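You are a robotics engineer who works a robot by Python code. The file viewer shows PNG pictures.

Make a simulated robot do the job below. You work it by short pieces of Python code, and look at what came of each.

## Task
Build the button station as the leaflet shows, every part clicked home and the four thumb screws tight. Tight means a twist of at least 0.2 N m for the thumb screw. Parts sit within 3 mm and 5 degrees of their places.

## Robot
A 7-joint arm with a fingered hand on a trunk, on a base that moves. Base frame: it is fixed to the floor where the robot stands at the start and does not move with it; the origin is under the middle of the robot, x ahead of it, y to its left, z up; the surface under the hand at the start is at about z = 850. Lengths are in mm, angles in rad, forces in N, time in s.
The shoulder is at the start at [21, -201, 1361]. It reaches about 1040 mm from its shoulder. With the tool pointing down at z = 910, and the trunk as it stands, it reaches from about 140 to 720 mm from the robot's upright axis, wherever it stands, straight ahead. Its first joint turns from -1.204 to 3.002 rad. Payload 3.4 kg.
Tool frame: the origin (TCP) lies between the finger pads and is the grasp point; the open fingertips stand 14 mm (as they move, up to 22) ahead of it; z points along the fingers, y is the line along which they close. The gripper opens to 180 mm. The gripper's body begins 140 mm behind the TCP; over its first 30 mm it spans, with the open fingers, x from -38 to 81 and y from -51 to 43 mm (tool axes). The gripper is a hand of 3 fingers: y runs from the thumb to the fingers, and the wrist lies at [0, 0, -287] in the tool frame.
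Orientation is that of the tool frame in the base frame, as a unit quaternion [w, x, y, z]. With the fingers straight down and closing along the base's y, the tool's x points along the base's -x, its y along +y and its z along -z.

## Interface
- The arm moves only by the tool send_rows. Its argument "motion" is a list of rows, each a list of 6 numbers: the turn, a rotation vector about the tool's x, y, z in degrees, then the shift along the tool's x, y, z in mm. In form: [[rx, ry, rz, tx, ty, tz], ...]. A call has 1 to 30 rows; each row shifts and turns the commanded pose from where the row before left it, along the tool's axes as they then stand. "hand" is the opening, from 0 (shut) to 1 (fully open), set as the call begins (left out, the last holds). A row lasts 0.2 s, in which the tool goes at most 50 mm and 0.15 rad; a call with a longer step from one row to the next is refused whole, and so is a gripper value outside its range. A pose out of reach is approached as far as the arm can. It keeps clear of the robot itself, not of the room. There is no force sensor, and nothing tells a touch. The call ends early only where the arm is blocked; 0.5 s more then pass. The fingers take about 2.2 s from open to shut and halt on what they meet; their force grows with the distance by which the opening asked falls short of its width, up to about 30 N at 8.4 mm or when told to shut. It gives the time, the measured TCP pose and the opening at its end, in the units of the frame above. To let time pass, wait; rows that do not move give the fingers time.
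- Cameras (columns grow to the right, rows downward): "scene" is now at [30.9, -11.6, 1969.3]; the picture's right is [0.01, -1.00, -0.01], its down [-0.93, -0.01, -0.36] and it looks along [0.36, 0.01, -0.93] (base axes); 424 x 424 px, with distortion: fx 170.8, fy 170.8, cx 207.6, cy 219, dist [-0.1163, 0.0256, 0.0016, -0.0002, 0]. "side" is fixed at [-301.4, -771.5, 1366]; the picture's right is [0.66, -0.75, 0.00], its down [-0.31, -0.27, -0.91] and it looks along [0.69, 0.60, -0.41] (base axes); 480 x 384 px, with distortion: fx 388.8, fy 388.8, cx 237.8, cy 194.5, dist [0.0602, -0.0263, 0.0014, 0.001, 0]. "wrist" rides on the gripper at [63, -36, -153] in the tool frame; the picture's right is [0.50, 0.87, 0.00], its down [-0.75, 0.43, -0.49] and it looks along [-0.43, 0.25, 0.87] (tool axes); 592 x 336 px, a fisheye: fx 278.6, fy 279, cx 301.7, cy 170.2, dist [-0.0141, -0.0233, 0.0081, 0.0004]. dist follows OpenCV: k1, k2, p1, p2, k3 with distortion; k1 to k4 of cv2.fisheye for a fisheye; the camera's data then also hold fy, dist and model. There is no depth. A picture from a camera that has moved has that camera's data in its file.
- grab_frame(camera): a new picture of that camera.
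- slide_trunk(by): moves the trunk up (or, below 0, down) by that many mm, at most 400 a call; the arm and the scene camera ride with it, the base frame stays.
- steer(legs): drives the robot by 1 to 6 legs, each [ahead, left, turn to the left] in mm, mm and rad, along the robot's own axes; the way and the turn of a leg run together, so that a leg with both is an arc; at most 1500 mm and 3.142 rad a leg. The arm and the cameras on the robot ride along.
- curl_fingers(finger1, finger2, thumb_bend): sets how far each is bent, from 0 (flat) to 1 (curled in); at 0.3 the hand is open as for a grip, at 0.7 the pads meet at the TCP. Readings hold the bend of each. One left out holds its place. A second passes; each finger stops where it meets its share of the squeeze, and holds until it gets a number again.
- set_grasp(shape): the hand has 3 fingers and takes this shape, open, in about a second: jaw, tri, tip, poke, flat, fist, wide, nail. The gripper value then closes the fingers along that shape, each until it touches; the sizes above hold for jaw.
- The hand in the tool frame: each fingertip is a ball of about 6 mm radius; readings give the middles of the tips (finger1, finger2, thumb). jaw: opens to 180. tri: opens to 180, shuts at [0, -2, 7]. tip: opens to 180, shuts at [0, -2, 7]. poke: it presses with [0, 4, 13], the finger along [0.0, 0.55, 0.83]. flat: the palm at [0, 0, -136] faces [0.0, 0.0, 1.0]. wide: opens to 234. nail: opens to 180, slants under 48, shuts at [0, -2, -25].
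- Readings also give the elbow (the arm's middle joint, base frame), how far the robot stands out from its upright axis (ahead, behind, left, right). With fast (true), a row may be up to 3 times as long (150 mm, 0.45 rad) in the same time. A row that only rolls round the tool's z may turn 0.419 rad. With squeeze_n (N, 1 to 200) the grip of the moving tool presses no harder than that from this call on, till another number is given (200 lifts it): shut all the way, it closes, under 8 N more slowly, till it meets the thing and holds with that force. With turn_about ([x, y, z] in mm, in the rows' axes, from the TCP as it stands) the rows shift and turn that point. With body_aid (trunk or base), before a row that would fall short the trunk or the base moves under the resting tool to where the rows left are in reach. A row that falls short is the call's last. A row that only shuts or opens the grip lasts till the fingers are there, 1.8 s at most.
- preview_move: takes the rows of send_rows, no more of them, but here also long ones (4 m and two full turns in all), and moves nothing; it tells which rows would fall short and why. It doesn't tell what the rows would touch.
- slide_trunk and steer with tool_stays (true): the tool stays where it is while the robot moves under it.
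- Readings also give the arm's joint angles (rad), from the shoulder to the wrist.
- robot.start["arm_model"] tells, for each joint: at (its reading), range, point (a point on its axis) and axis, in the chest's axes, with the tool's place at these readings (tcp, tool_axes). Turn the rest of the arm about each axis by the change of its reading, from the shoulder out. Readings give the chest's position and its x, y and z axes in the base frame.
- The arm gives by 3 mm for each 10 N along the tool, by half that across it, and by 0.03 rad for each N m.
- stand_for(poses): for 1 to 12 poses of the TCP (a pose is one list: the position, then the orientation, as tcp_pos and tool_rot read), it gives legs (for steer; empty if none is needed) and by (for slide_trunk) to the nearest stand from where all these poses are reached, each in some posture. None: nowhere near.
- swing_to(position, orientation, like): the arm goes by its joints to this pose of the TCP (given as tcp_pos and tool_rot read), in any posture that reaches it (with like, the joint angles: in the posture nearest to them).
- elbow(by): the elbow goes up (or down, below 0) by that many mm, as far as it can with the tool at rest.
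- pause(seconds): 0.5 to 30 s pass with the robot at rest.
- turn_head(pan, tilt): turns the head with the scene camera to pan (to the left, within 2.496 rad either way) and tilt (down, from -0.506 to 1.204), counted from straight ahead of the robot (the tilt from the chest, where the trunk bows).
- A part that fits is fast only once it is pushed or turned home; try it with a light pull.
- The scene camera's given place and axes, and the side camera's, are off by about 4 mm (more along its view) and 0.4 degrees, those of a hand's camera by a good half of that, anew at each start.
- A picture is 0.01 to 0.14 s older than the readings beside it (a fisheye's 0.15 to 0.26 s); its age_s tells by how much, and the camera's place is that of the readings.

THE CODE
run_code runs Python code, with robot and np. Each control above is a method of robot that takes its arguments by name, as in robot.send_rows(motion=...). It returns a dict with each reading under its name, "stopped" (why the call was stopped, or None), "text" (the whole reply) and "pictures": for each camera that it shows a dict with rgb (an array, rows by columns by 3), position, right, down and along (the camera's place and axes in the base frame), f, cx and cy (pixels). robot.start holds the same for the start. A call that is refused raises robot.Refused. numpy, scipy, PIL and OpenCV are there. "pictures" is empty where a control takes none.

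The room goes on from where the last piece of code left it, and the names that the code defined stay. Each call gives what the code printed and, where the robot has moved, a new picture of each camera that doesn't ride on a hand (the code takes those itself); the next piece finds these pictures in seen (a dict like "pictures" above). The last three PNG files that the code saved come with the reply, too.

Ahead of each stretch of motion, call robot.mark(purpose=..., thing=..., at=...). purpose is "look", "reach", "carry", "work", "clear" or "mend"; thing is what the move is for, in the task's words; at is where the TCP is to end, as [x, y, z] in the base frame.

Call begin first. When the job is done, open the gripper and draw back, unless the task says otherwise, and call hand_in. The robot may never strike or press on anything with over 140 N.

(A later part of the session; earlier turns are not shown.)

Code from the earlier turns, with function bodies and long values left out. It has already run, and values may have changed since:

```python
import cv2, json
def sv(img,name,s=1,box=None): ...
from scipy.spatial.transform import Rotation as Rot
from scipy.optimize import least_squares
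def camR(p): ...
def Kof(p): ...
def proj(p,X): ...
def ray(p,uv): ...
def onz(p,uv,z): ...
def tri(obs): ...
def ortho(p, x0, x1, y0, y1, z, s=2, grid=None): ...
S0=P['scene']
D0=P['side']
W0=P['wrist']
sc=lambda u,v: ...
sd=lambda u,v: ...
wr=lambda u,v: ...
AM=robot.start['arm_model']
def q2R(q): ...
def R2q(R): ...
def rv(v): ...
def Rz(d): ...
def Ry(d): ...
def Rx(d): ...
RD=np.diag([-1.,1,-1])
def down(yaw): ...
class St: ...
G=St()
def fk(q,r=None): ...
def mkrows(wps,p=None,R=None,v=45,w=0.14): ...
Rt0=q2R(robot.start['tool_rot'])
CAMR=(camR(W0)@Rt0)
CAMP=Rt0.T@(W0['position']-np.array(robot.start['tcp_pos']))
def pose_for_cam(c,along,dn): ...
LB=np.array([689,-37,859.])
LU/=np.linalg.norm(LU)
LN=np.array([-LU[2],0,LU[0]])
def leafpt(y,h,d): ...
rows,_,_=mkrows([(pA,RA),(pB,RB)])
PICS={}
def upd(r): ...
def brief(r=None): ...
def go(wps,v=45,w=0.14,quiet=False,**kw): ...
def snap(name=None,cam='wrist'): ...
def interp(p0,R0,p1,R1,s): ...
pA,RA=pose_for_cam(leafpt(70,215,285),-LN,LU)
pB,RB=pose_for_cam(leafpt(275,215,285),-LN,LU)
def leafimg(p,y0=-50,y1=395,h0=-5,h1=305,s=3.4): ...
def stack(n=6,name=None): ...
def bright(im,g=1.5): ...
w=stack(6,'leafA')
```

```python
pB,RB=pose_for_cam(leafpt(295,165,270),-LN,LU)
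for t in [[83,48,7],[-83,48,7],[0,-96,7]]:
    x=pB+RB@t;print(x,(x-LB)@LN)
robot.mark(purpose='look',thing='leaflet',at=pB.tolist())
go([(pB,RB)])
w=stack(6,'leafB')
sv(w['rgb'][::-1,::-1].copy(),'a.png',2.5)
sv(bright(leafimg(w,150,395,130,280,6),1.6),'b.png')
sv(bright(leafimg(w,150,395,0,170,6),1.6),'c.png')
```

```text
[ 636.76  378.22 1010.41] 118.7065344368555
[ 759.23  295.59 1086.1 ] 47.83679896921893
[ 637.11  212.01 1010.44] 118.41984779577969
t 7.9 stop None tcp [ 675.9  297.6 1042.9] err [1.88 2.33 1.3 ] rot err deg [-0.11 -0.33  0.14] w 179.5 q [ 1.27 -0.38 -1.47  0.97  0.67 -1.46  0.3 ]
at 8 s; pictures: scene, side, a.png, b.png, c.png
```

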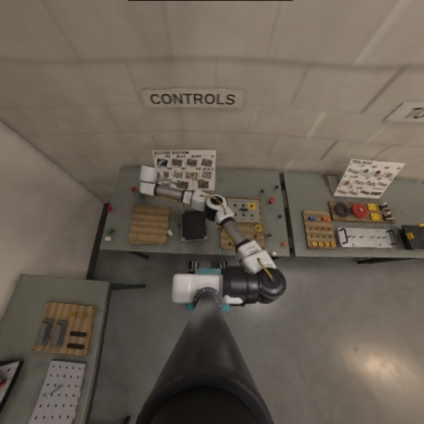

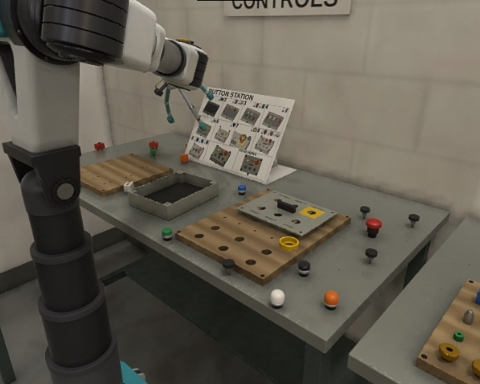

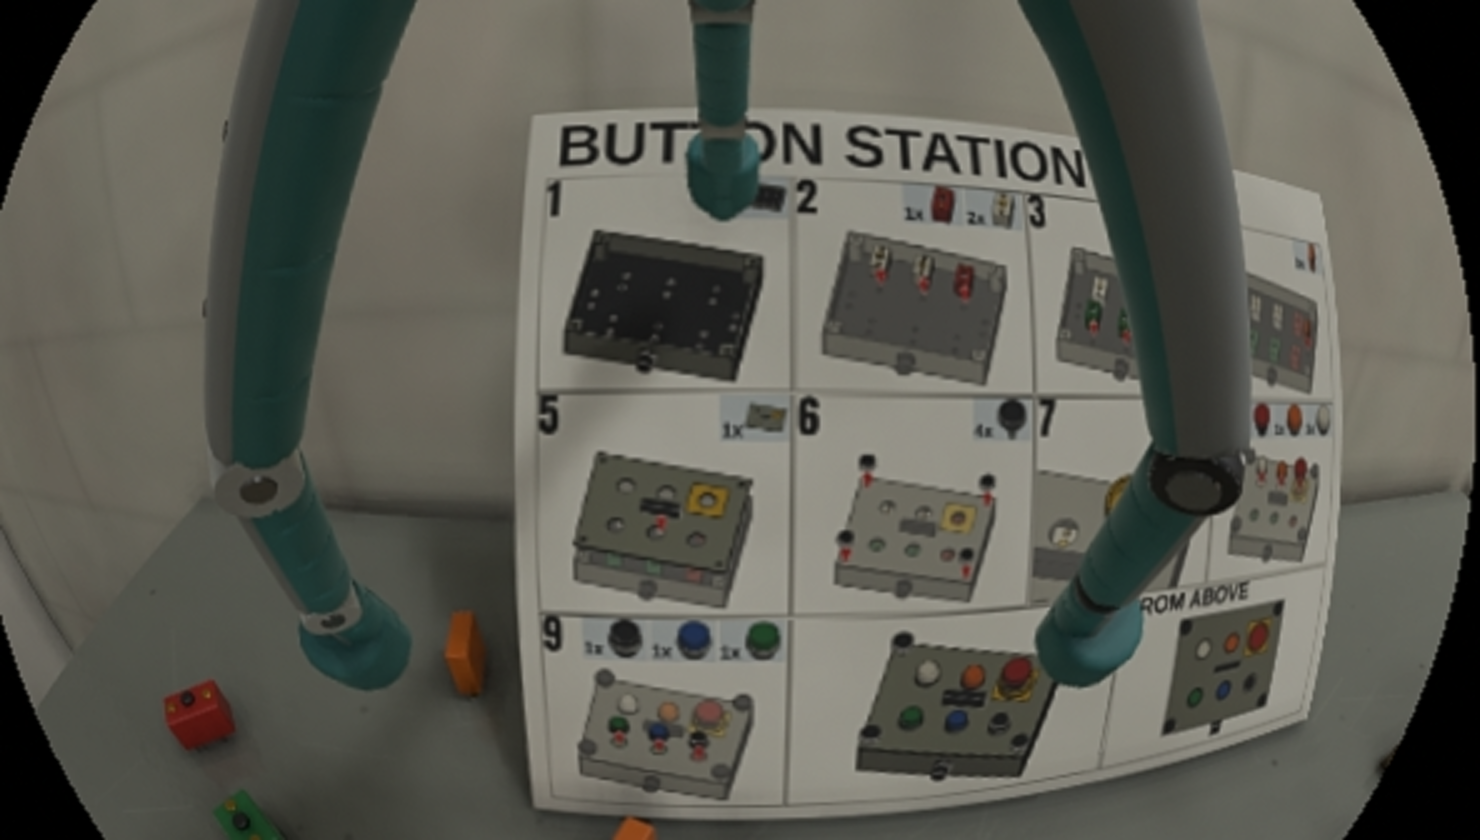

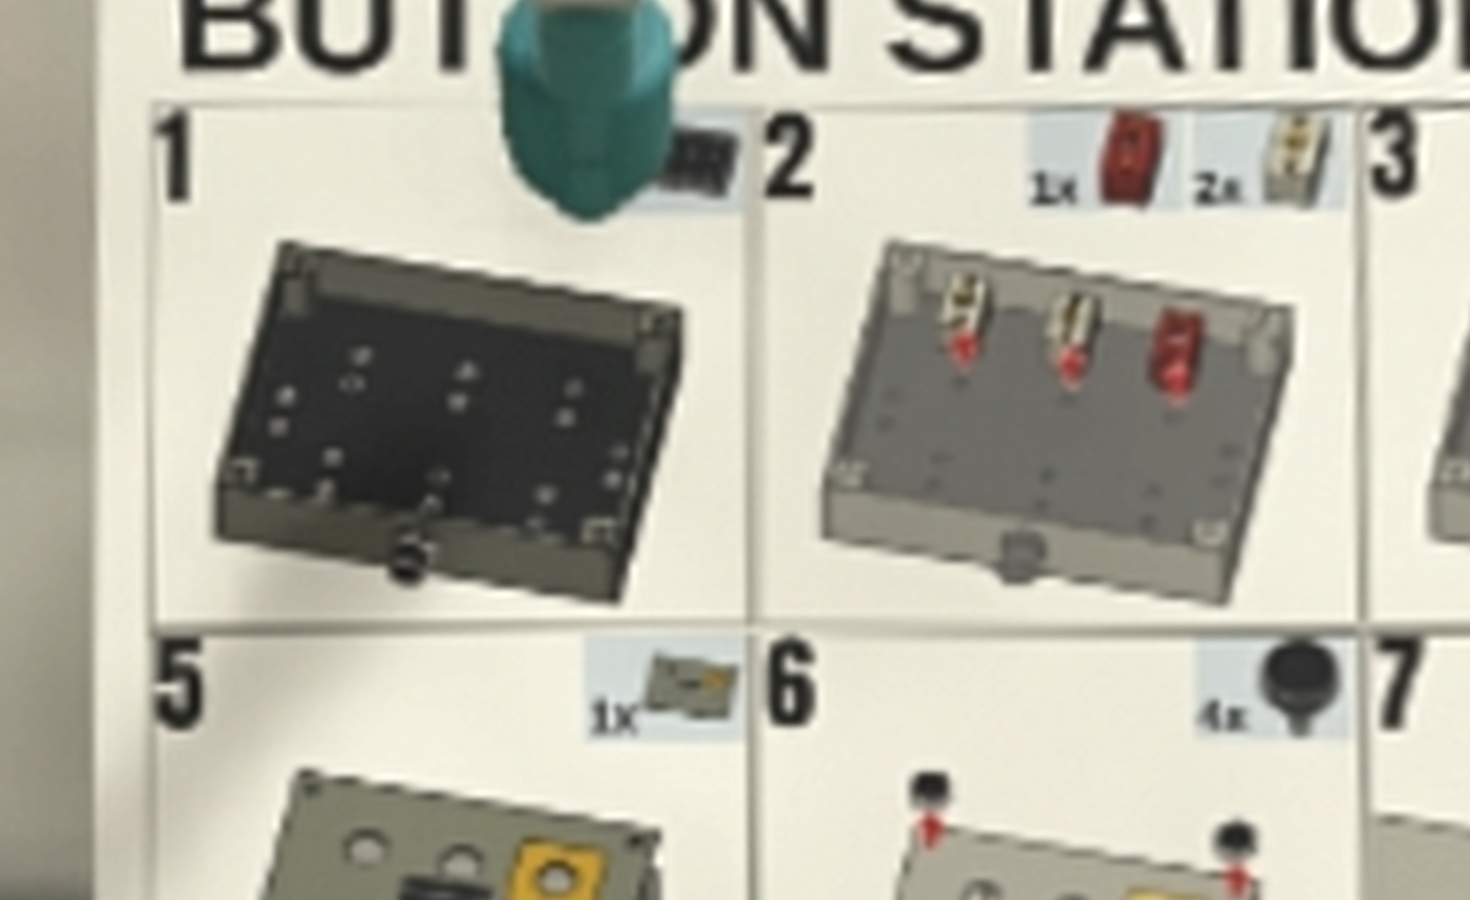

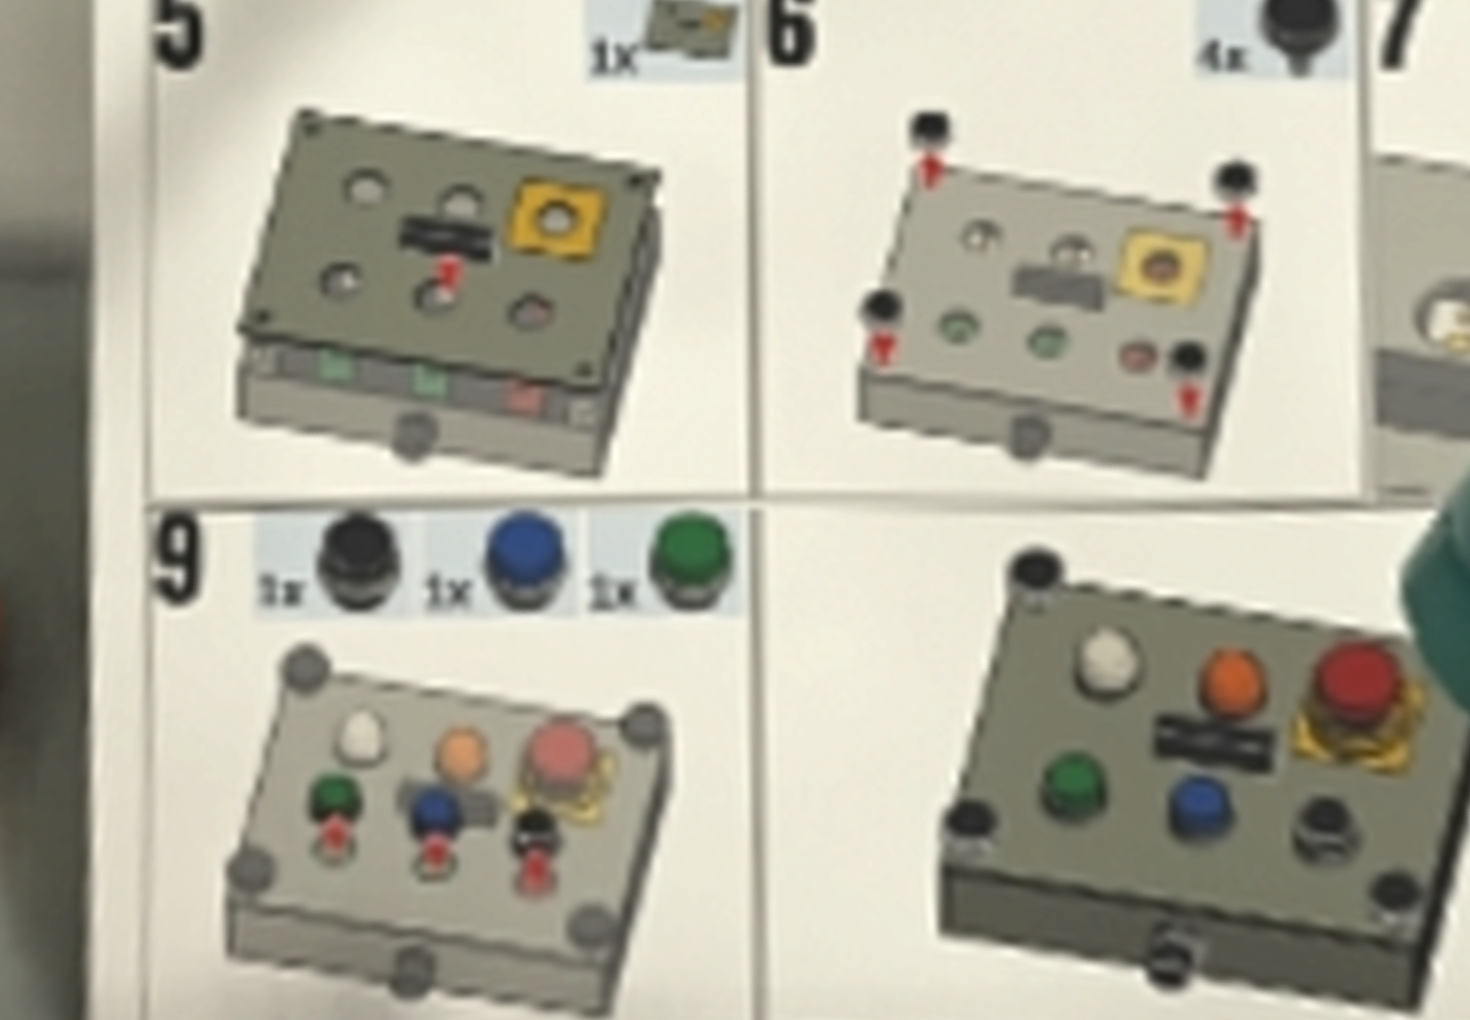

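```python
w=PICS['leafB']
sv(bright(w['rgb'][::-1,::-1].copy(),1.6),'a.png',7,(50,225,280,336))
sv(bright(D0['rgb'],1.3),'b.png',8,(325,100,480,175))
sv(bright(seen['scene']['rgb'],1.8),'c.png',5,(40,200,320,400))
print(onz(S0,[(145,287),(111,289),(250,262),(262,262),(188,265),(225,265)],0))
print(onz(S0,[sc(58,655),sc(190,160),sc(1195,695),sc(1135,200)],855))
```

```text
[[ -18.66  691.76    0.  ]
 [ -60.4  1084.88    0.  ]
 [ 275.19 -478.74    0.  ]
 [ 274.98 -617.9     0.  ]
 [ 234.61  225.29    0.  ]
 [ 240.5  -192.4     0.  ]]
[[ 234.69  746.09  855.  ]
 [ 929.21  732.12  855.  ]
 [ 210.84 -540.39  855.  ]
 [ 868.71 -565.94  855.  ]]
at 8 s; pictures: a.png, b.png, c.png
```

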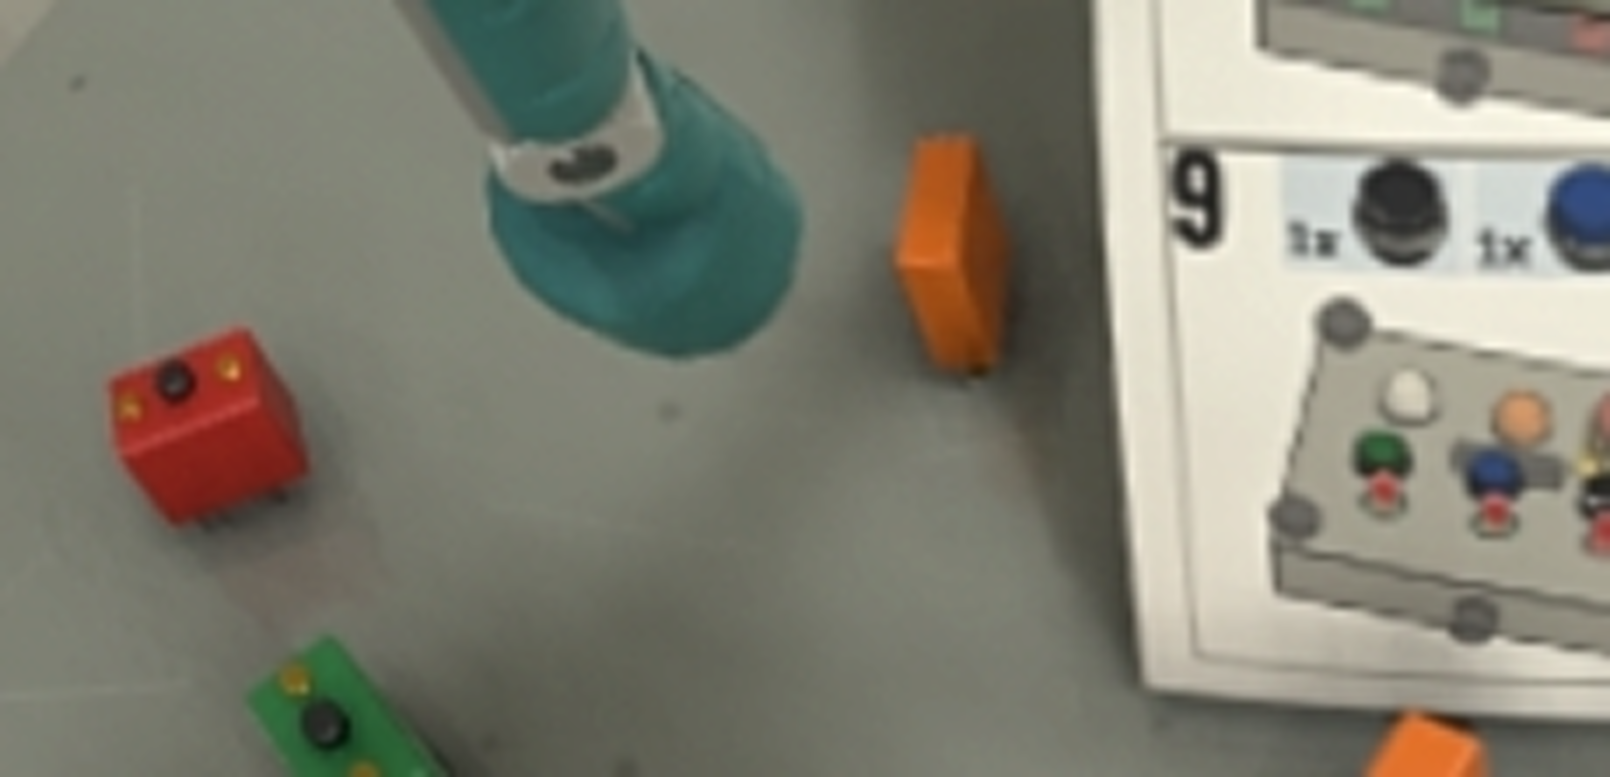

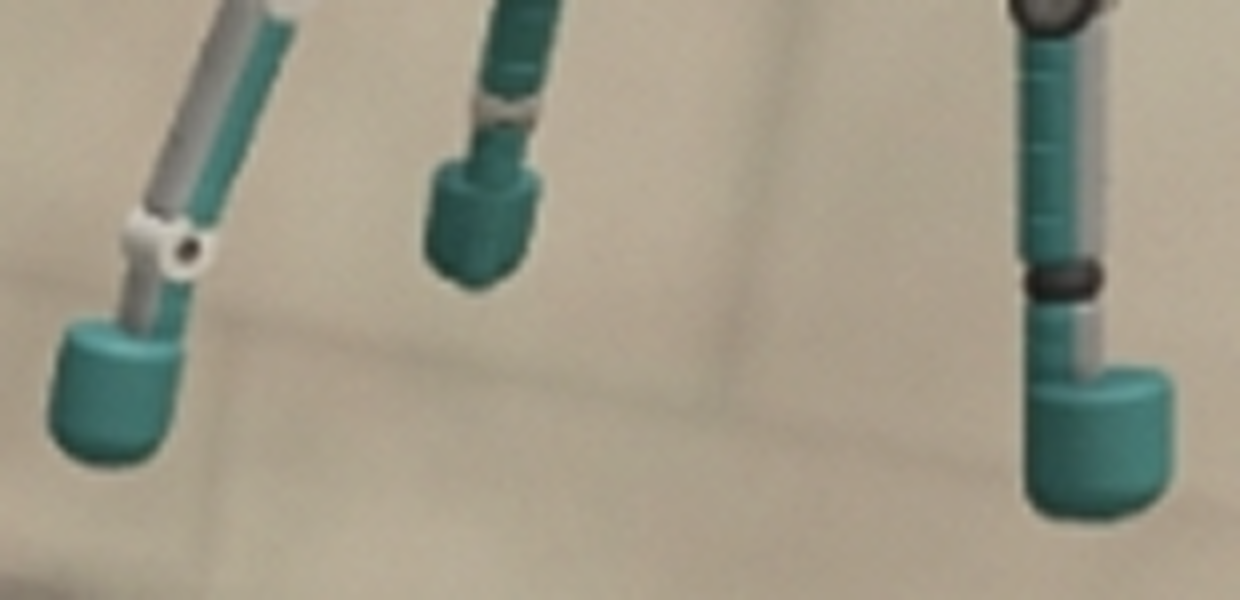

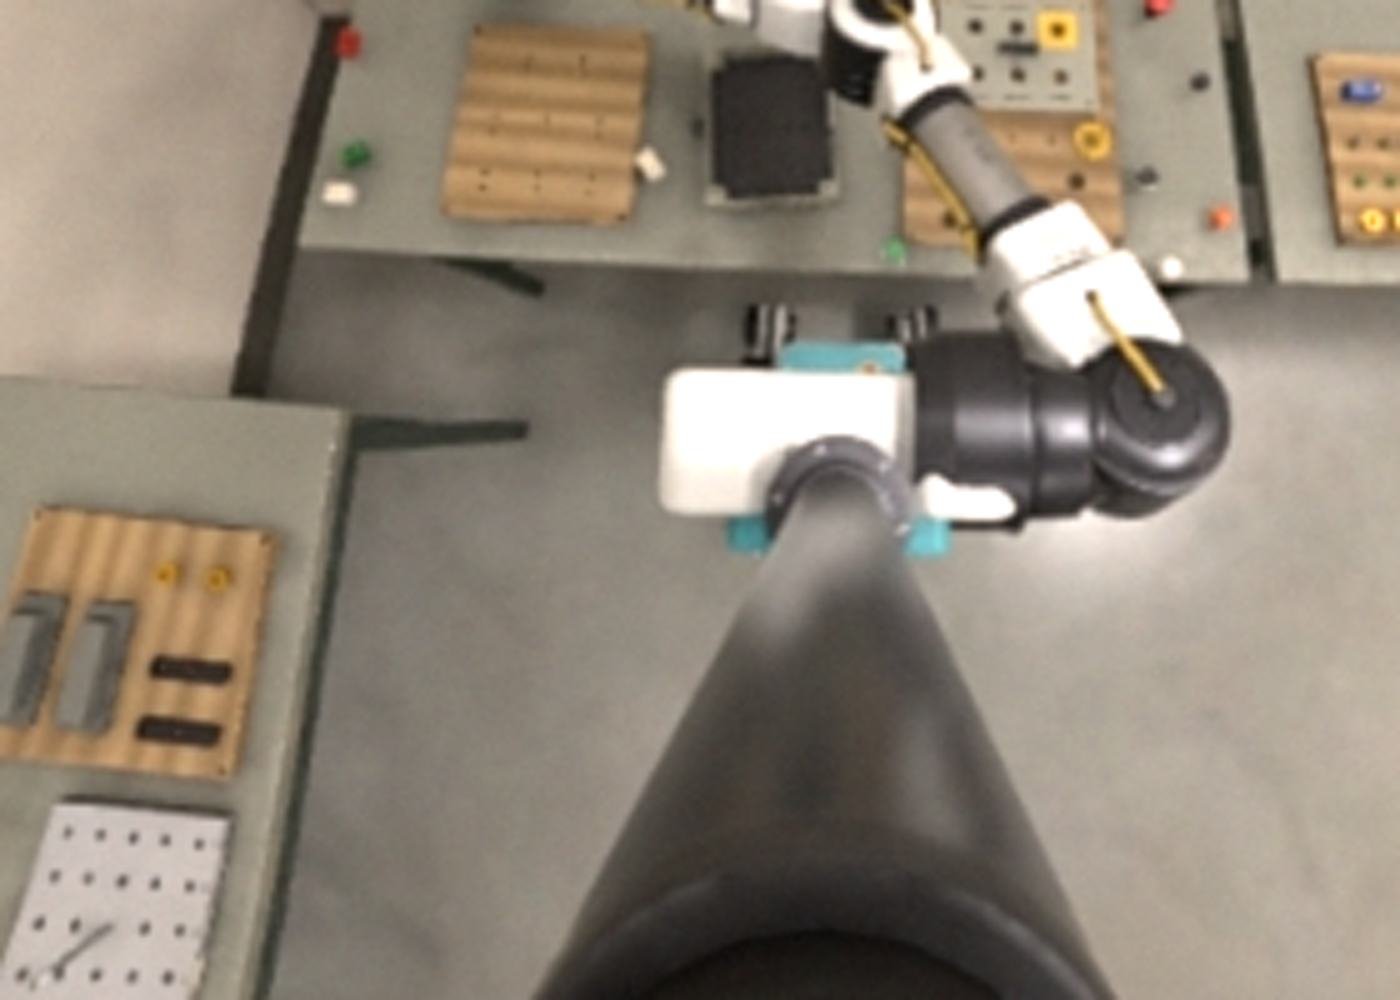

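```python
def view(p,box=None,s=3,g=1.5,polys=(),pts=(),grid=0):
    im=bright(p['rgb'],g)
    x0,y0,x1,y1=box if box is not None else (0,0,im.shape[1],im.shape[0])
    x0=max(0,int(x0));y0=max(0,int(y0));x1=min(im.shape[1],int(x1));y1=min(im.shape[0],int(y1))
    im=cv2.resize(im[y0:y1,x0:x1],None,fx=s,fy=s,interpolation=cv2.INTER_CUBIC)
    T=lambda uv:np.round(((uv-[x0,y0]+.5)*s-.5)*16).astype(np.int32)
    for pl in polys:
        col=(0,255,255)
        if isinstance(pl,tuple): pl,col=pl
        cv2.polylines(im,[T(proj(p,pl))],False,col,1,cv2.LINE_AA,4)
    for pt in pts:
        c=T(proj(p,pt))[0]//16; cv2.drawMarker(im,(int(c[0]),int(c[1])),(255,0,255),cv2.MARKER_CROSS,7,1)
    if grid:
        for x in range(int(np.ceil(x0/grid)*grid),x1,grid):
            c=int((x-x0+.5)*s);cv2.line(im,(c,0),(c,8),(255,255,0),1);cv2.putText(im,str(x),(c-12,20),0,.4,(255,255,0),1)
        for y in range(int(np.ceil(y0/grid)*grid),y1,grid):
            c=int((y-y0+.5)*s);cv2.line(im,(0,c),(8,c),(255,255,0),1);cv2.putText(im,str(y),(10,c+4),0,.4,(255,255,0),1)
    return im
def circ(c,r,R=np.eye(3),n=40):
    a=np.linspace(0,2*np.pi,n+1); return np.array(c,float)+np.c_[r*np.cos(a),r*np.sin(a),0*a]@R.T
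p0=np.array(robot.start['tcp_pos']);pl=[];pt=[]
for t in np.array(robot.start['fingertips']):
    u=np.r_[t[:2]/np.linalg.norm(t[:2]),0]
    pt.append(p0+Rt0@t)
    pl.append(circ(p0+Rt0@t,6,Rt0))
    for z in(-17,3): pl.append((circ(p0+Rt0@(t+6*u+[0,0,z]),12,Rt0),(255,255,0)))
sv(view(D0,(325,100,480,175),8,1.3,pl,pt),'a.png')
sv(view(W0,(120,40,490,310),4,1.6,pl,pt),'b.png')
QL=np.array(AM['range'])
def chest(x,y,h,dz=0): return {'chest position':[x+2*np.cos(h),y-3,1361+dz],'chest axes':Rz(np.degrees(h)).T.tolist()}
def ik(p,R,q0,r=None,wq=0.02):
    def f(q):
        a,b,_=fk(q,r); return np.r_[(a-p)/100,Rot.from_matrix(b@R.T).as_rotvec()*3,wq*(q-q0)]
    s=least_squares(f,np.clip(q0,QL[:,0]+.06,QL[:,1]-.06),bounds=(QL[:,0]+.05,QL[:,1]-.05))
    a,b,_=fk(s.x,r); return s.x,np.linalg.norm(a-p)+100*np.linalg.norm(Rot.from_matrix(b@R.T).as_rotvec())
LEFT=dict(white2=(355,262),white1=(305,692),green1=(360,680),red1=(525,725),red2=(687,576),green2=(628,505),or1=(660,337),or2=(770,430),boxA=(330,100),boxB=(510,100))
for b in [(0,300,0,-100),(50,350,0,-100),(50,350,0.3,-100),(50,330,0.5,-100),(50,330,0.5,0)]:
    print(b)
    for n,xy in LEFT.items():
        q,e=ik(np.r_[xy,885],down(0),np.array([1.2,.4,-1.3,1.6,.7,-1.5,0.]),chest(*b)); print('  ',n,q,round(e,1))
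```

```text
(0, 300, 0, -100)
   white2 [ 1.07  0.63 -1.4   2.43  1.21 -1.77  0.15] 0.0
   white1 [ 1.28 -0.35 -1.63  1.6   1.27 -1.52  0.39] 41.5
   green1 [ 1.32 -0.35 -1.62  1.48  1.31 -1.51  0.27] 30.9
   red1 [ 1.39 -0.35 -1.62  1.14  1.36 -1.32 -0.06] 82.1
   red2 [ 1.43 -0.35 -1.63  0.68  1.47 -1.34 -0.52] 54.2
   green2 [ 1.27 -0.3  -1.28  0.81  1.11 -1.63 -0.53] 0.1
   or1 [ 1.23  0.11 -1.25  1.19  1.15 -1.69 -0.57] 0.0
   or2 [ 1.45 -0.32 -1.66  0.35  1.56 -1.34 -0.88] 46.8
   boxA [ 0.52  0.9  -0.74  2.46  1.19 -1.96 -0.33] 33.7
   boxB [ 1.1   0.88 -1.25  2.05  1.29 -1.65 -0.46] 0.0
(50, 350, 0, -100)
   white2 [ 0.82  0.67 -1.16  2.46  1.2  -1.96  0.05] 37.5
   white1 [ 1.22 -0.35 -1.63  1.74  1.25 -1.65  0.51] 13.9
   green1 [ 1.16 -0.35 -1.55  1.61  1.19 -1.74  0.36] 0.1
   red1 [ 1.38 -0.35 -1.62  1.22  1.37 -1.43  0.01] 38.0
   red2 [ 1.43 -0.35 -1.6   0.68  1.47 -1.46 -0.53] 5.1
   green2 [ 1.19 -0.03 -1.29  1.32  1.13 -1.73 -0.31] 0.0
   or1 [ 1.17  0.32 -1.25  1.54  1.19 -1.73 -0.45] 0.0
   or2 [ 1.41 -0.28 -1.46  0.38  1.37 -1.48 -0.91] 1.7
   boxA [ 0.25  0.99 -0.45  2.46  1.24 -1.96 -0.5 ] 64.5
   boxB [ 1.08  1.08 -1.27  2.21  1.31 -1.59 -0.48] 0.0
(50, 350, 0.3, -100)
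   white2 [ 0.61  0.86 -0.9   2.46  1.26 -1.96  0.1 ] 77.0
   white1 [ 1.   -0.17 -1.4   1.8   1.05 -1.92  0.55] 0.0
   green1 [ 1.04 -0.1  -1.36  1.76  1.07 -1.89  0.45] 0.0
   red1 [ 1.18 -0.2  -1.27  1.16  1.07 -1.73 -0.01] 0.0
   red2 [ 1.23  0.09 -1.21  1.11  1.12 -1.69 -0.34] 0.0
   green2 [ 1.14  0.35 -1.22  1.6   1.17 -1.76 -0.14] 0.0
   or1 [ 1.1   0.73 -1.18  1.79  1.25 -1.7  -0.3 ] 0.0
   or2 [ 1.23  0.32 -1.17  1.1   1.16 -1.67 -0.58] 0.0
   boxA [ 2.17  1.77 -2.52  2.46  1.46 -1.48 -0.52] 98.2
   boxB [ 1.09  1.52 -1.38  2.38  1.34 -1.38 -0.4 ] 0.0
(50, 330, 0.5, -100)
   white2 [ 0.44  0.94 -0.72  2.46  1.29 -1.96  0.17] 97.3
   white1 [ 1.   -0.04 -1.32  1.83  1.05 -1.93  0.63] 0.0
   green1 [ 1.03  0.05 -1.29  1.81  1.08 -1.9   0.53] 0.0
   red1 [ 1.17 -0.   -1.22  1.27  1.08 -1.75  0.08] 0.0
   red2 [ 1.19  0.32 -1.16  1.27  1.14 -1.71 -0.23] 0.0
   green2 [ 1.11  0.56 -1.17  1.71  1.2  -1.74 -0.03] 0.0
   or1 [ 1.06  0.97 -1.17  1.91  1.3  -1.63 -0.19] 0.0
   or2 [ 1.17  0.58 -1.12  1.3   1.2  -1.68 -0.45] 0.0
   boxA [-0.6   2.52 -0.56  2.46  2.81 -0.08 -1.54] 92.6
   boxB [ 1.24  1.76 -1.61  2.46  1.33 -1.29 -0.34] 2.8
(50, 330, 0.5, 0)
   white2 [-0.21  0.6  -0.48  2.46  0.48 -1.96 -0.24] 50.5
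   white1 [ 0.86 -0.02 -1.42  1.71  0.88 -1.78  0.52] 0.0
   green1 [ 0.9   0.06 -1.38  1.69  0.91 -1.75  0.44] 0.0
   red1 [ 1.06 -0.04 -1.29  1.13  0.99 -1.59  0.02] 0.0
   red2 [ 1.09  0.28 -1.22  1.14  1.07 -1.54 -0.29] 0.0
   green2 [ 0.99  0.53 -1.25  1.6   1.09 -1.58 -0.09] 0.0
   or1 [ 0.94  0.92 -1.25  1.8   1.17 -1.46 -0.23] 0.0
   or2 [ 1.07  0.53 -1.18  1.16  1.14 -1.51 -0.51] 0.0
   boxA [-1.1   2.52 -0.65  2.46 -0.68 -0.58  1.84] 7.5
   boxB [ 0.92  1.64 -1.62  2.35  1.07 -1.05 -0.24] 0.0
at 8 s; pictures: a.png, b.png
```

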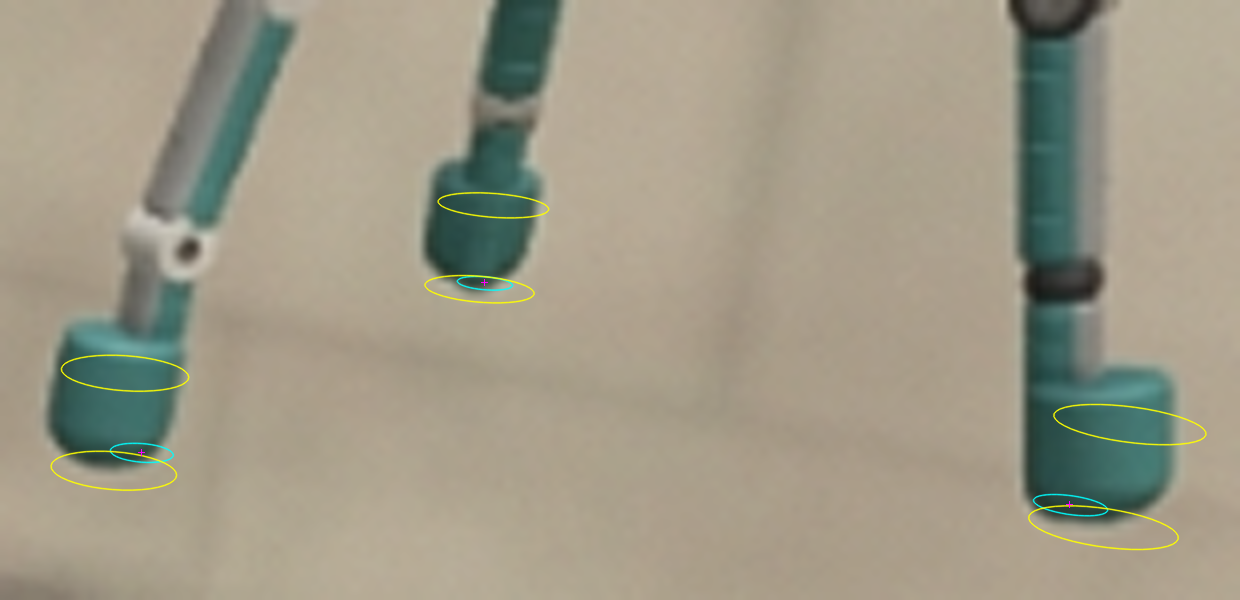

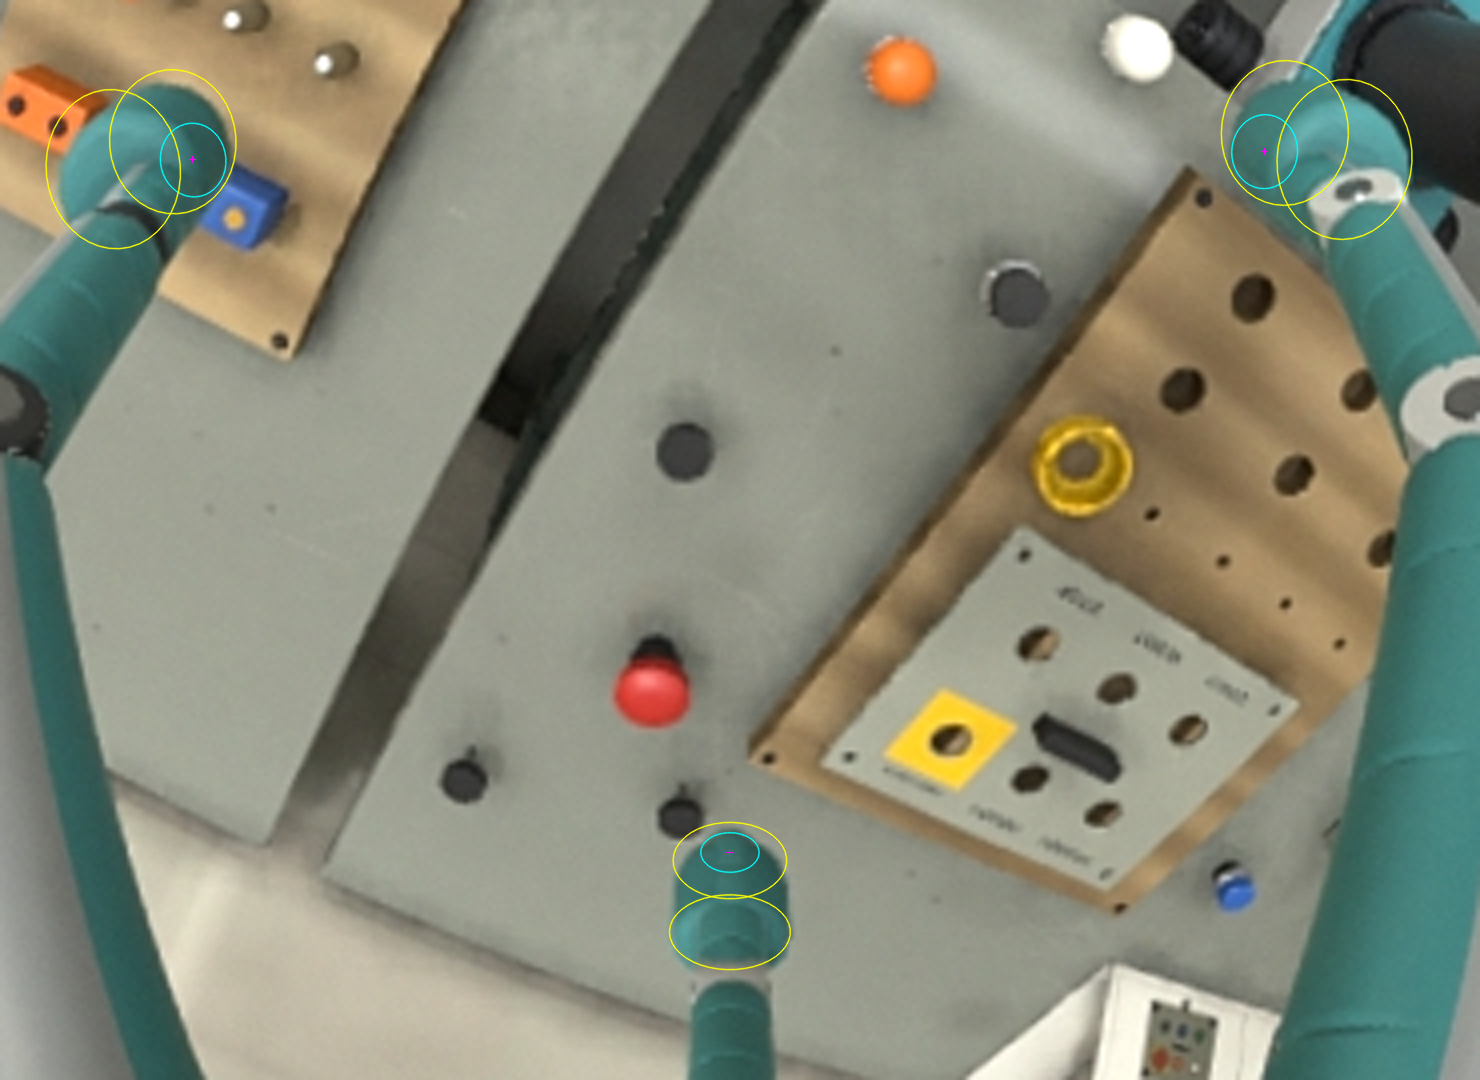

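```python
import time,itertools
AX=np.array(AM['axis']);AX/=np.linalg.norm(AX,axis=1)[:,None];PT=np.array(AM['point']);AT=np.array(AM['at']);TC=np.array(AM['tcp']);TA=np.array(AM['tool_axes']).T
KK=[np.array([[0,-a[2],a[1]],[a[2],0,-a[0]],[-a[1],a[0],0]]) for a in AX];KK2=[k@k for k in KK]
def fkj(q):
    R=np.eye(3);t=np.zeros(3);ax=np.zeros((7,3));pt=np.zeros((7,3))
    for i in range(7):
        ax[i]=R@AX[i];pt[i]=R@PT[i]+t
        d=q[i]-AT[i];Ri=np.eye(3)+np.sin(d)*KK[i]+(1-np.cos(d))*KK2[i]; t=t+R@(PT[i]-Ri@PT[i]);R=R@Ri
    p=R@TC+t
    return p,R@TA,np.vstack([np.cross(ax,p-pt).T/300,ax.T]),pt
def ik2(p,R,q0,r=None,m=0.06,it=40):
    r=r or G.r; C=np.array(r['chest axes']).T;c=np.array(r['chest position']);p=C.T@(p-c);R=C.T@R
    q=np.array(q0,float);lo=QL[:,0]+m;hi=QL[:,1]-m
    for k in range(it):
        a,b,J,_=fkj(q);E=R@b.T
        e=np.r_[(p-a)/300,cv2.Rodrigues(E)[0].ravel()]
        if np.linalg.norm(e)<1e-3: break
        act=np.ones(7)
        for _ in range(3):
            Jm=J*act;dq=Jm.T@np.linalg.solve(Jm@Jm.T+1e-3*np.eye(6),e)
            bad=((q<=lo+1e-6)&(dq<0))|((q>=hi-1e-6)&(dq>0))
            if not bad.any():break
            act[bad]=0
        dq*=min(1,0.4/max(1e-9,abs(dq).max()));q=np.clip(q+dq,lo,hi)
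    return q,np.linalg.norm(e)*300
t0=time.time();res=[]
T=dict(white1=(305,692),red1=(525,725),red2=(687,576),or2=(770,430),b1=(355,65),b2=(355,140),b3=(320,105),white2=(355,262))
for b in itertools.product([-60,-20,20,60],[250,300,350,400],[-0.1,0.1,0.2,0.3,0.45],[-100,-30,40]):
    es=[]
    for n,xy in T.items():
        e=min(ik2(np.r_[xy,z],down(0),q0,chest(*b),it=25)[1] for z in [885] for q0 in [np.array([1.1,.4,-1.3,1.7,1.1,-1.6,0.])]);es.append(e)
        if e>60:break
    res.append((max(es),b,np.round(es)))
res.sort(key=lambda a:a[0])
for a in res[:20]:print(a)
print(time.time()-t0)
print(robot.stand_for(poses=[list(np.r_[xy,885.])+R2q(down(0)) for xy in T.values()]))
```

```text
(np.float64(2.7932042798764862), (20, 400, 0.3, 40), array([0., 0., 0., 0., 0., 3., 1., 0.]))
(np.float64(3.6222854955721524), (-20, 400, 0.45, 40), array([0., 0., 0., 0., 0., 0., 4., 1.]))
(np.float64(4.559679222414433), (60, 400, 0.1, 40), array([0., 0., 0., 0., 0., 0., 5., 0.]))
(np.float64(6.748956878035588), (20, 400, 0.2, 40), array([0., 0., 0., 7., 0., 0., 6., 0.]))
(np.float64(8.521182425298477), (20, 400, 0.45, 40), array([0., 0., 0., 0., 0., 1., 8., 9.]))
(np.float64(9.575665303053153), (20, 350, 0.3, 40), array([ 0.,  0.,  0.,  3.,  0.,  0., 10.,  0.]))
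(np.float64(11.37006308049795), (60, 400, 0.2, 40), array([ 0.,  0.,  0.,  0.,  0.,  2., 11.,  5.]))
(np.float64(12.685563544362086), (-20, 350, 0.45, 40), array([ 0.,  0.,  2., 13.,  0.,  0.,  1.,  0.]))
(np.float64(13.722524247364031), (20, 300, 0.45, 40), array([ 0.,  0.,  0.,  0.,  5.,  9., 14.,  0.]))
(np.float64(14.629207343771535), (60, 350, 0.3, 40), array([ 0.,  0.,  0.,  0.,  5., 15., 14.,  7.]))
(np.float64(14.658914833548852), (60, 350, 0.2, 40), array([ 0.,  6.,  0.,  0., 11.,  7., 15.,  0.]))
(np.float64(16.18142404404813), (60, 400, 0.3, 40), array([ 0.,  0.,  0.,  0.,  0., 10., 16., 14.]))
(np.float64(17.217648383562892), (20, 350, 0.45, 40), array([ 0.,  0.,  0.,  0.,  0.,  8., 17.,  3.]))
(np.float64(17.254350154223275), (-60, 400, 0.45, -30), array([ 0.,  0.,  0., 17.,  0.,  0., 13.,  7.]))
(np.float64(18.1772967578278), (60, 400, 0.45, 40), array([ 0.,  0.,  0.,  0.,  0., 17., 18., 10.]))
(np.float64(23.303359026359455), (60, 350, 0.45, 40), array([ 0.,  0.,  0.,  0., 13., 14., 23.,  9.]))
(np.float64(24.212047035718424), (60, 300, 0.45, 40), array([ 0.,  0.,  0.,  0., 16., 11., 24., 10.]))
(np.float64(25.798561717585997), (-20, 400, 0.3, -30), array([ 0.,  0.,  0.,  7.,  0., 17., 26., 16.]))
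(np.float64(28.658306587412348), (-20, 400, 0.3, 40), array([ 0.,  0.,  6., 29.,  0.,  0.,  0.,  0.]))
(np.float64(29.50433768869907), (-20, 400, 0.2, -30), array([ 0.,  0.,  6., 30.,  0.,  5., 22.,  3.]))
9.592181205749512
{'stopped': None, 'text': 'legs: [[75.0, 450.0, 0.0], [0.0, 0.0, 0.524]]\nby: 0.0', 'legs': [[75.0, 450.0, 0.0], [0.0, 0.0, 0.524]], 'by': 0.0, 'pictures': {}}
at 8 s; pictures: scene, side
```

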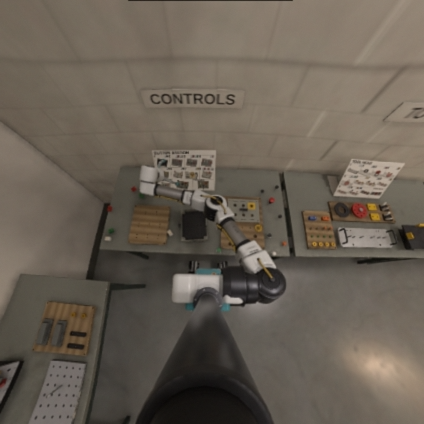

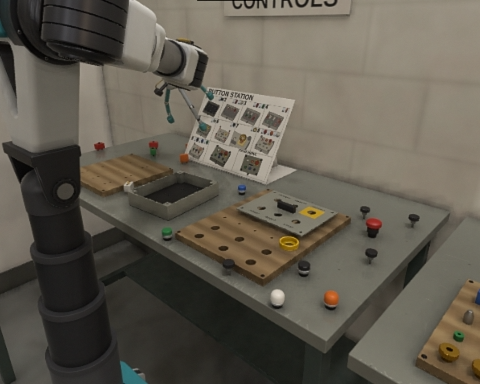

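```python
for q4 in [0.04,0.2,0.4,0.6,1,1.5,2,2.3,2.4,2.45,2.513]:
    q=AT.copy();q[3]=q4;p,R,J,pt=fkj(q);print(q4,np.linalg.norm(pt[5]-pt[1]).round(1),end='; ')
print()
sv(bright(ortho(PICS['way1'],250,800,-50,760,880,1.8,50),1.5),'a.png')
sv(bright(ortho(PICS['leafB'],560,850,280,650,888,3.5,50),1.5),'b.png')
sv(bright(ortho(seen['scene'],200,600,-50,760,885,1.8,50),1.5),'c.png')
print(robot.stand_for(poses=[[305,97,940]+R2q(down(90)),[339,137,940]+R2q(down(0)),[345,63,940]+R2q(down(180)),[525,725,880]+R2q(down(0)),[305,692,880]+R2q(down(0)),[687,576,880]+R2q(down(0))]))
```

```text
0.04 745.4; 0.2 752.3; 0.4 754.2; 0.6 748.6; 1 715.0; 1.5 633.3; 2 512.2; 2.3 423.8; 2.4 392.1; 2.45 375.9; 2.513 355.2; 
{'stopped': None, 'text': 'legs: [[75.0, 450.0, 0.0], [0.0, 0.0, 0.524]]\nby: 0.0', 'legs': [[75.0, 450.0, 0.0], [0.0, 0.0, 0.524]], 'by': 0.0, 'pictures': {}}
at 8 s; pictures: scene, side, a.png, b.png, c.png
```

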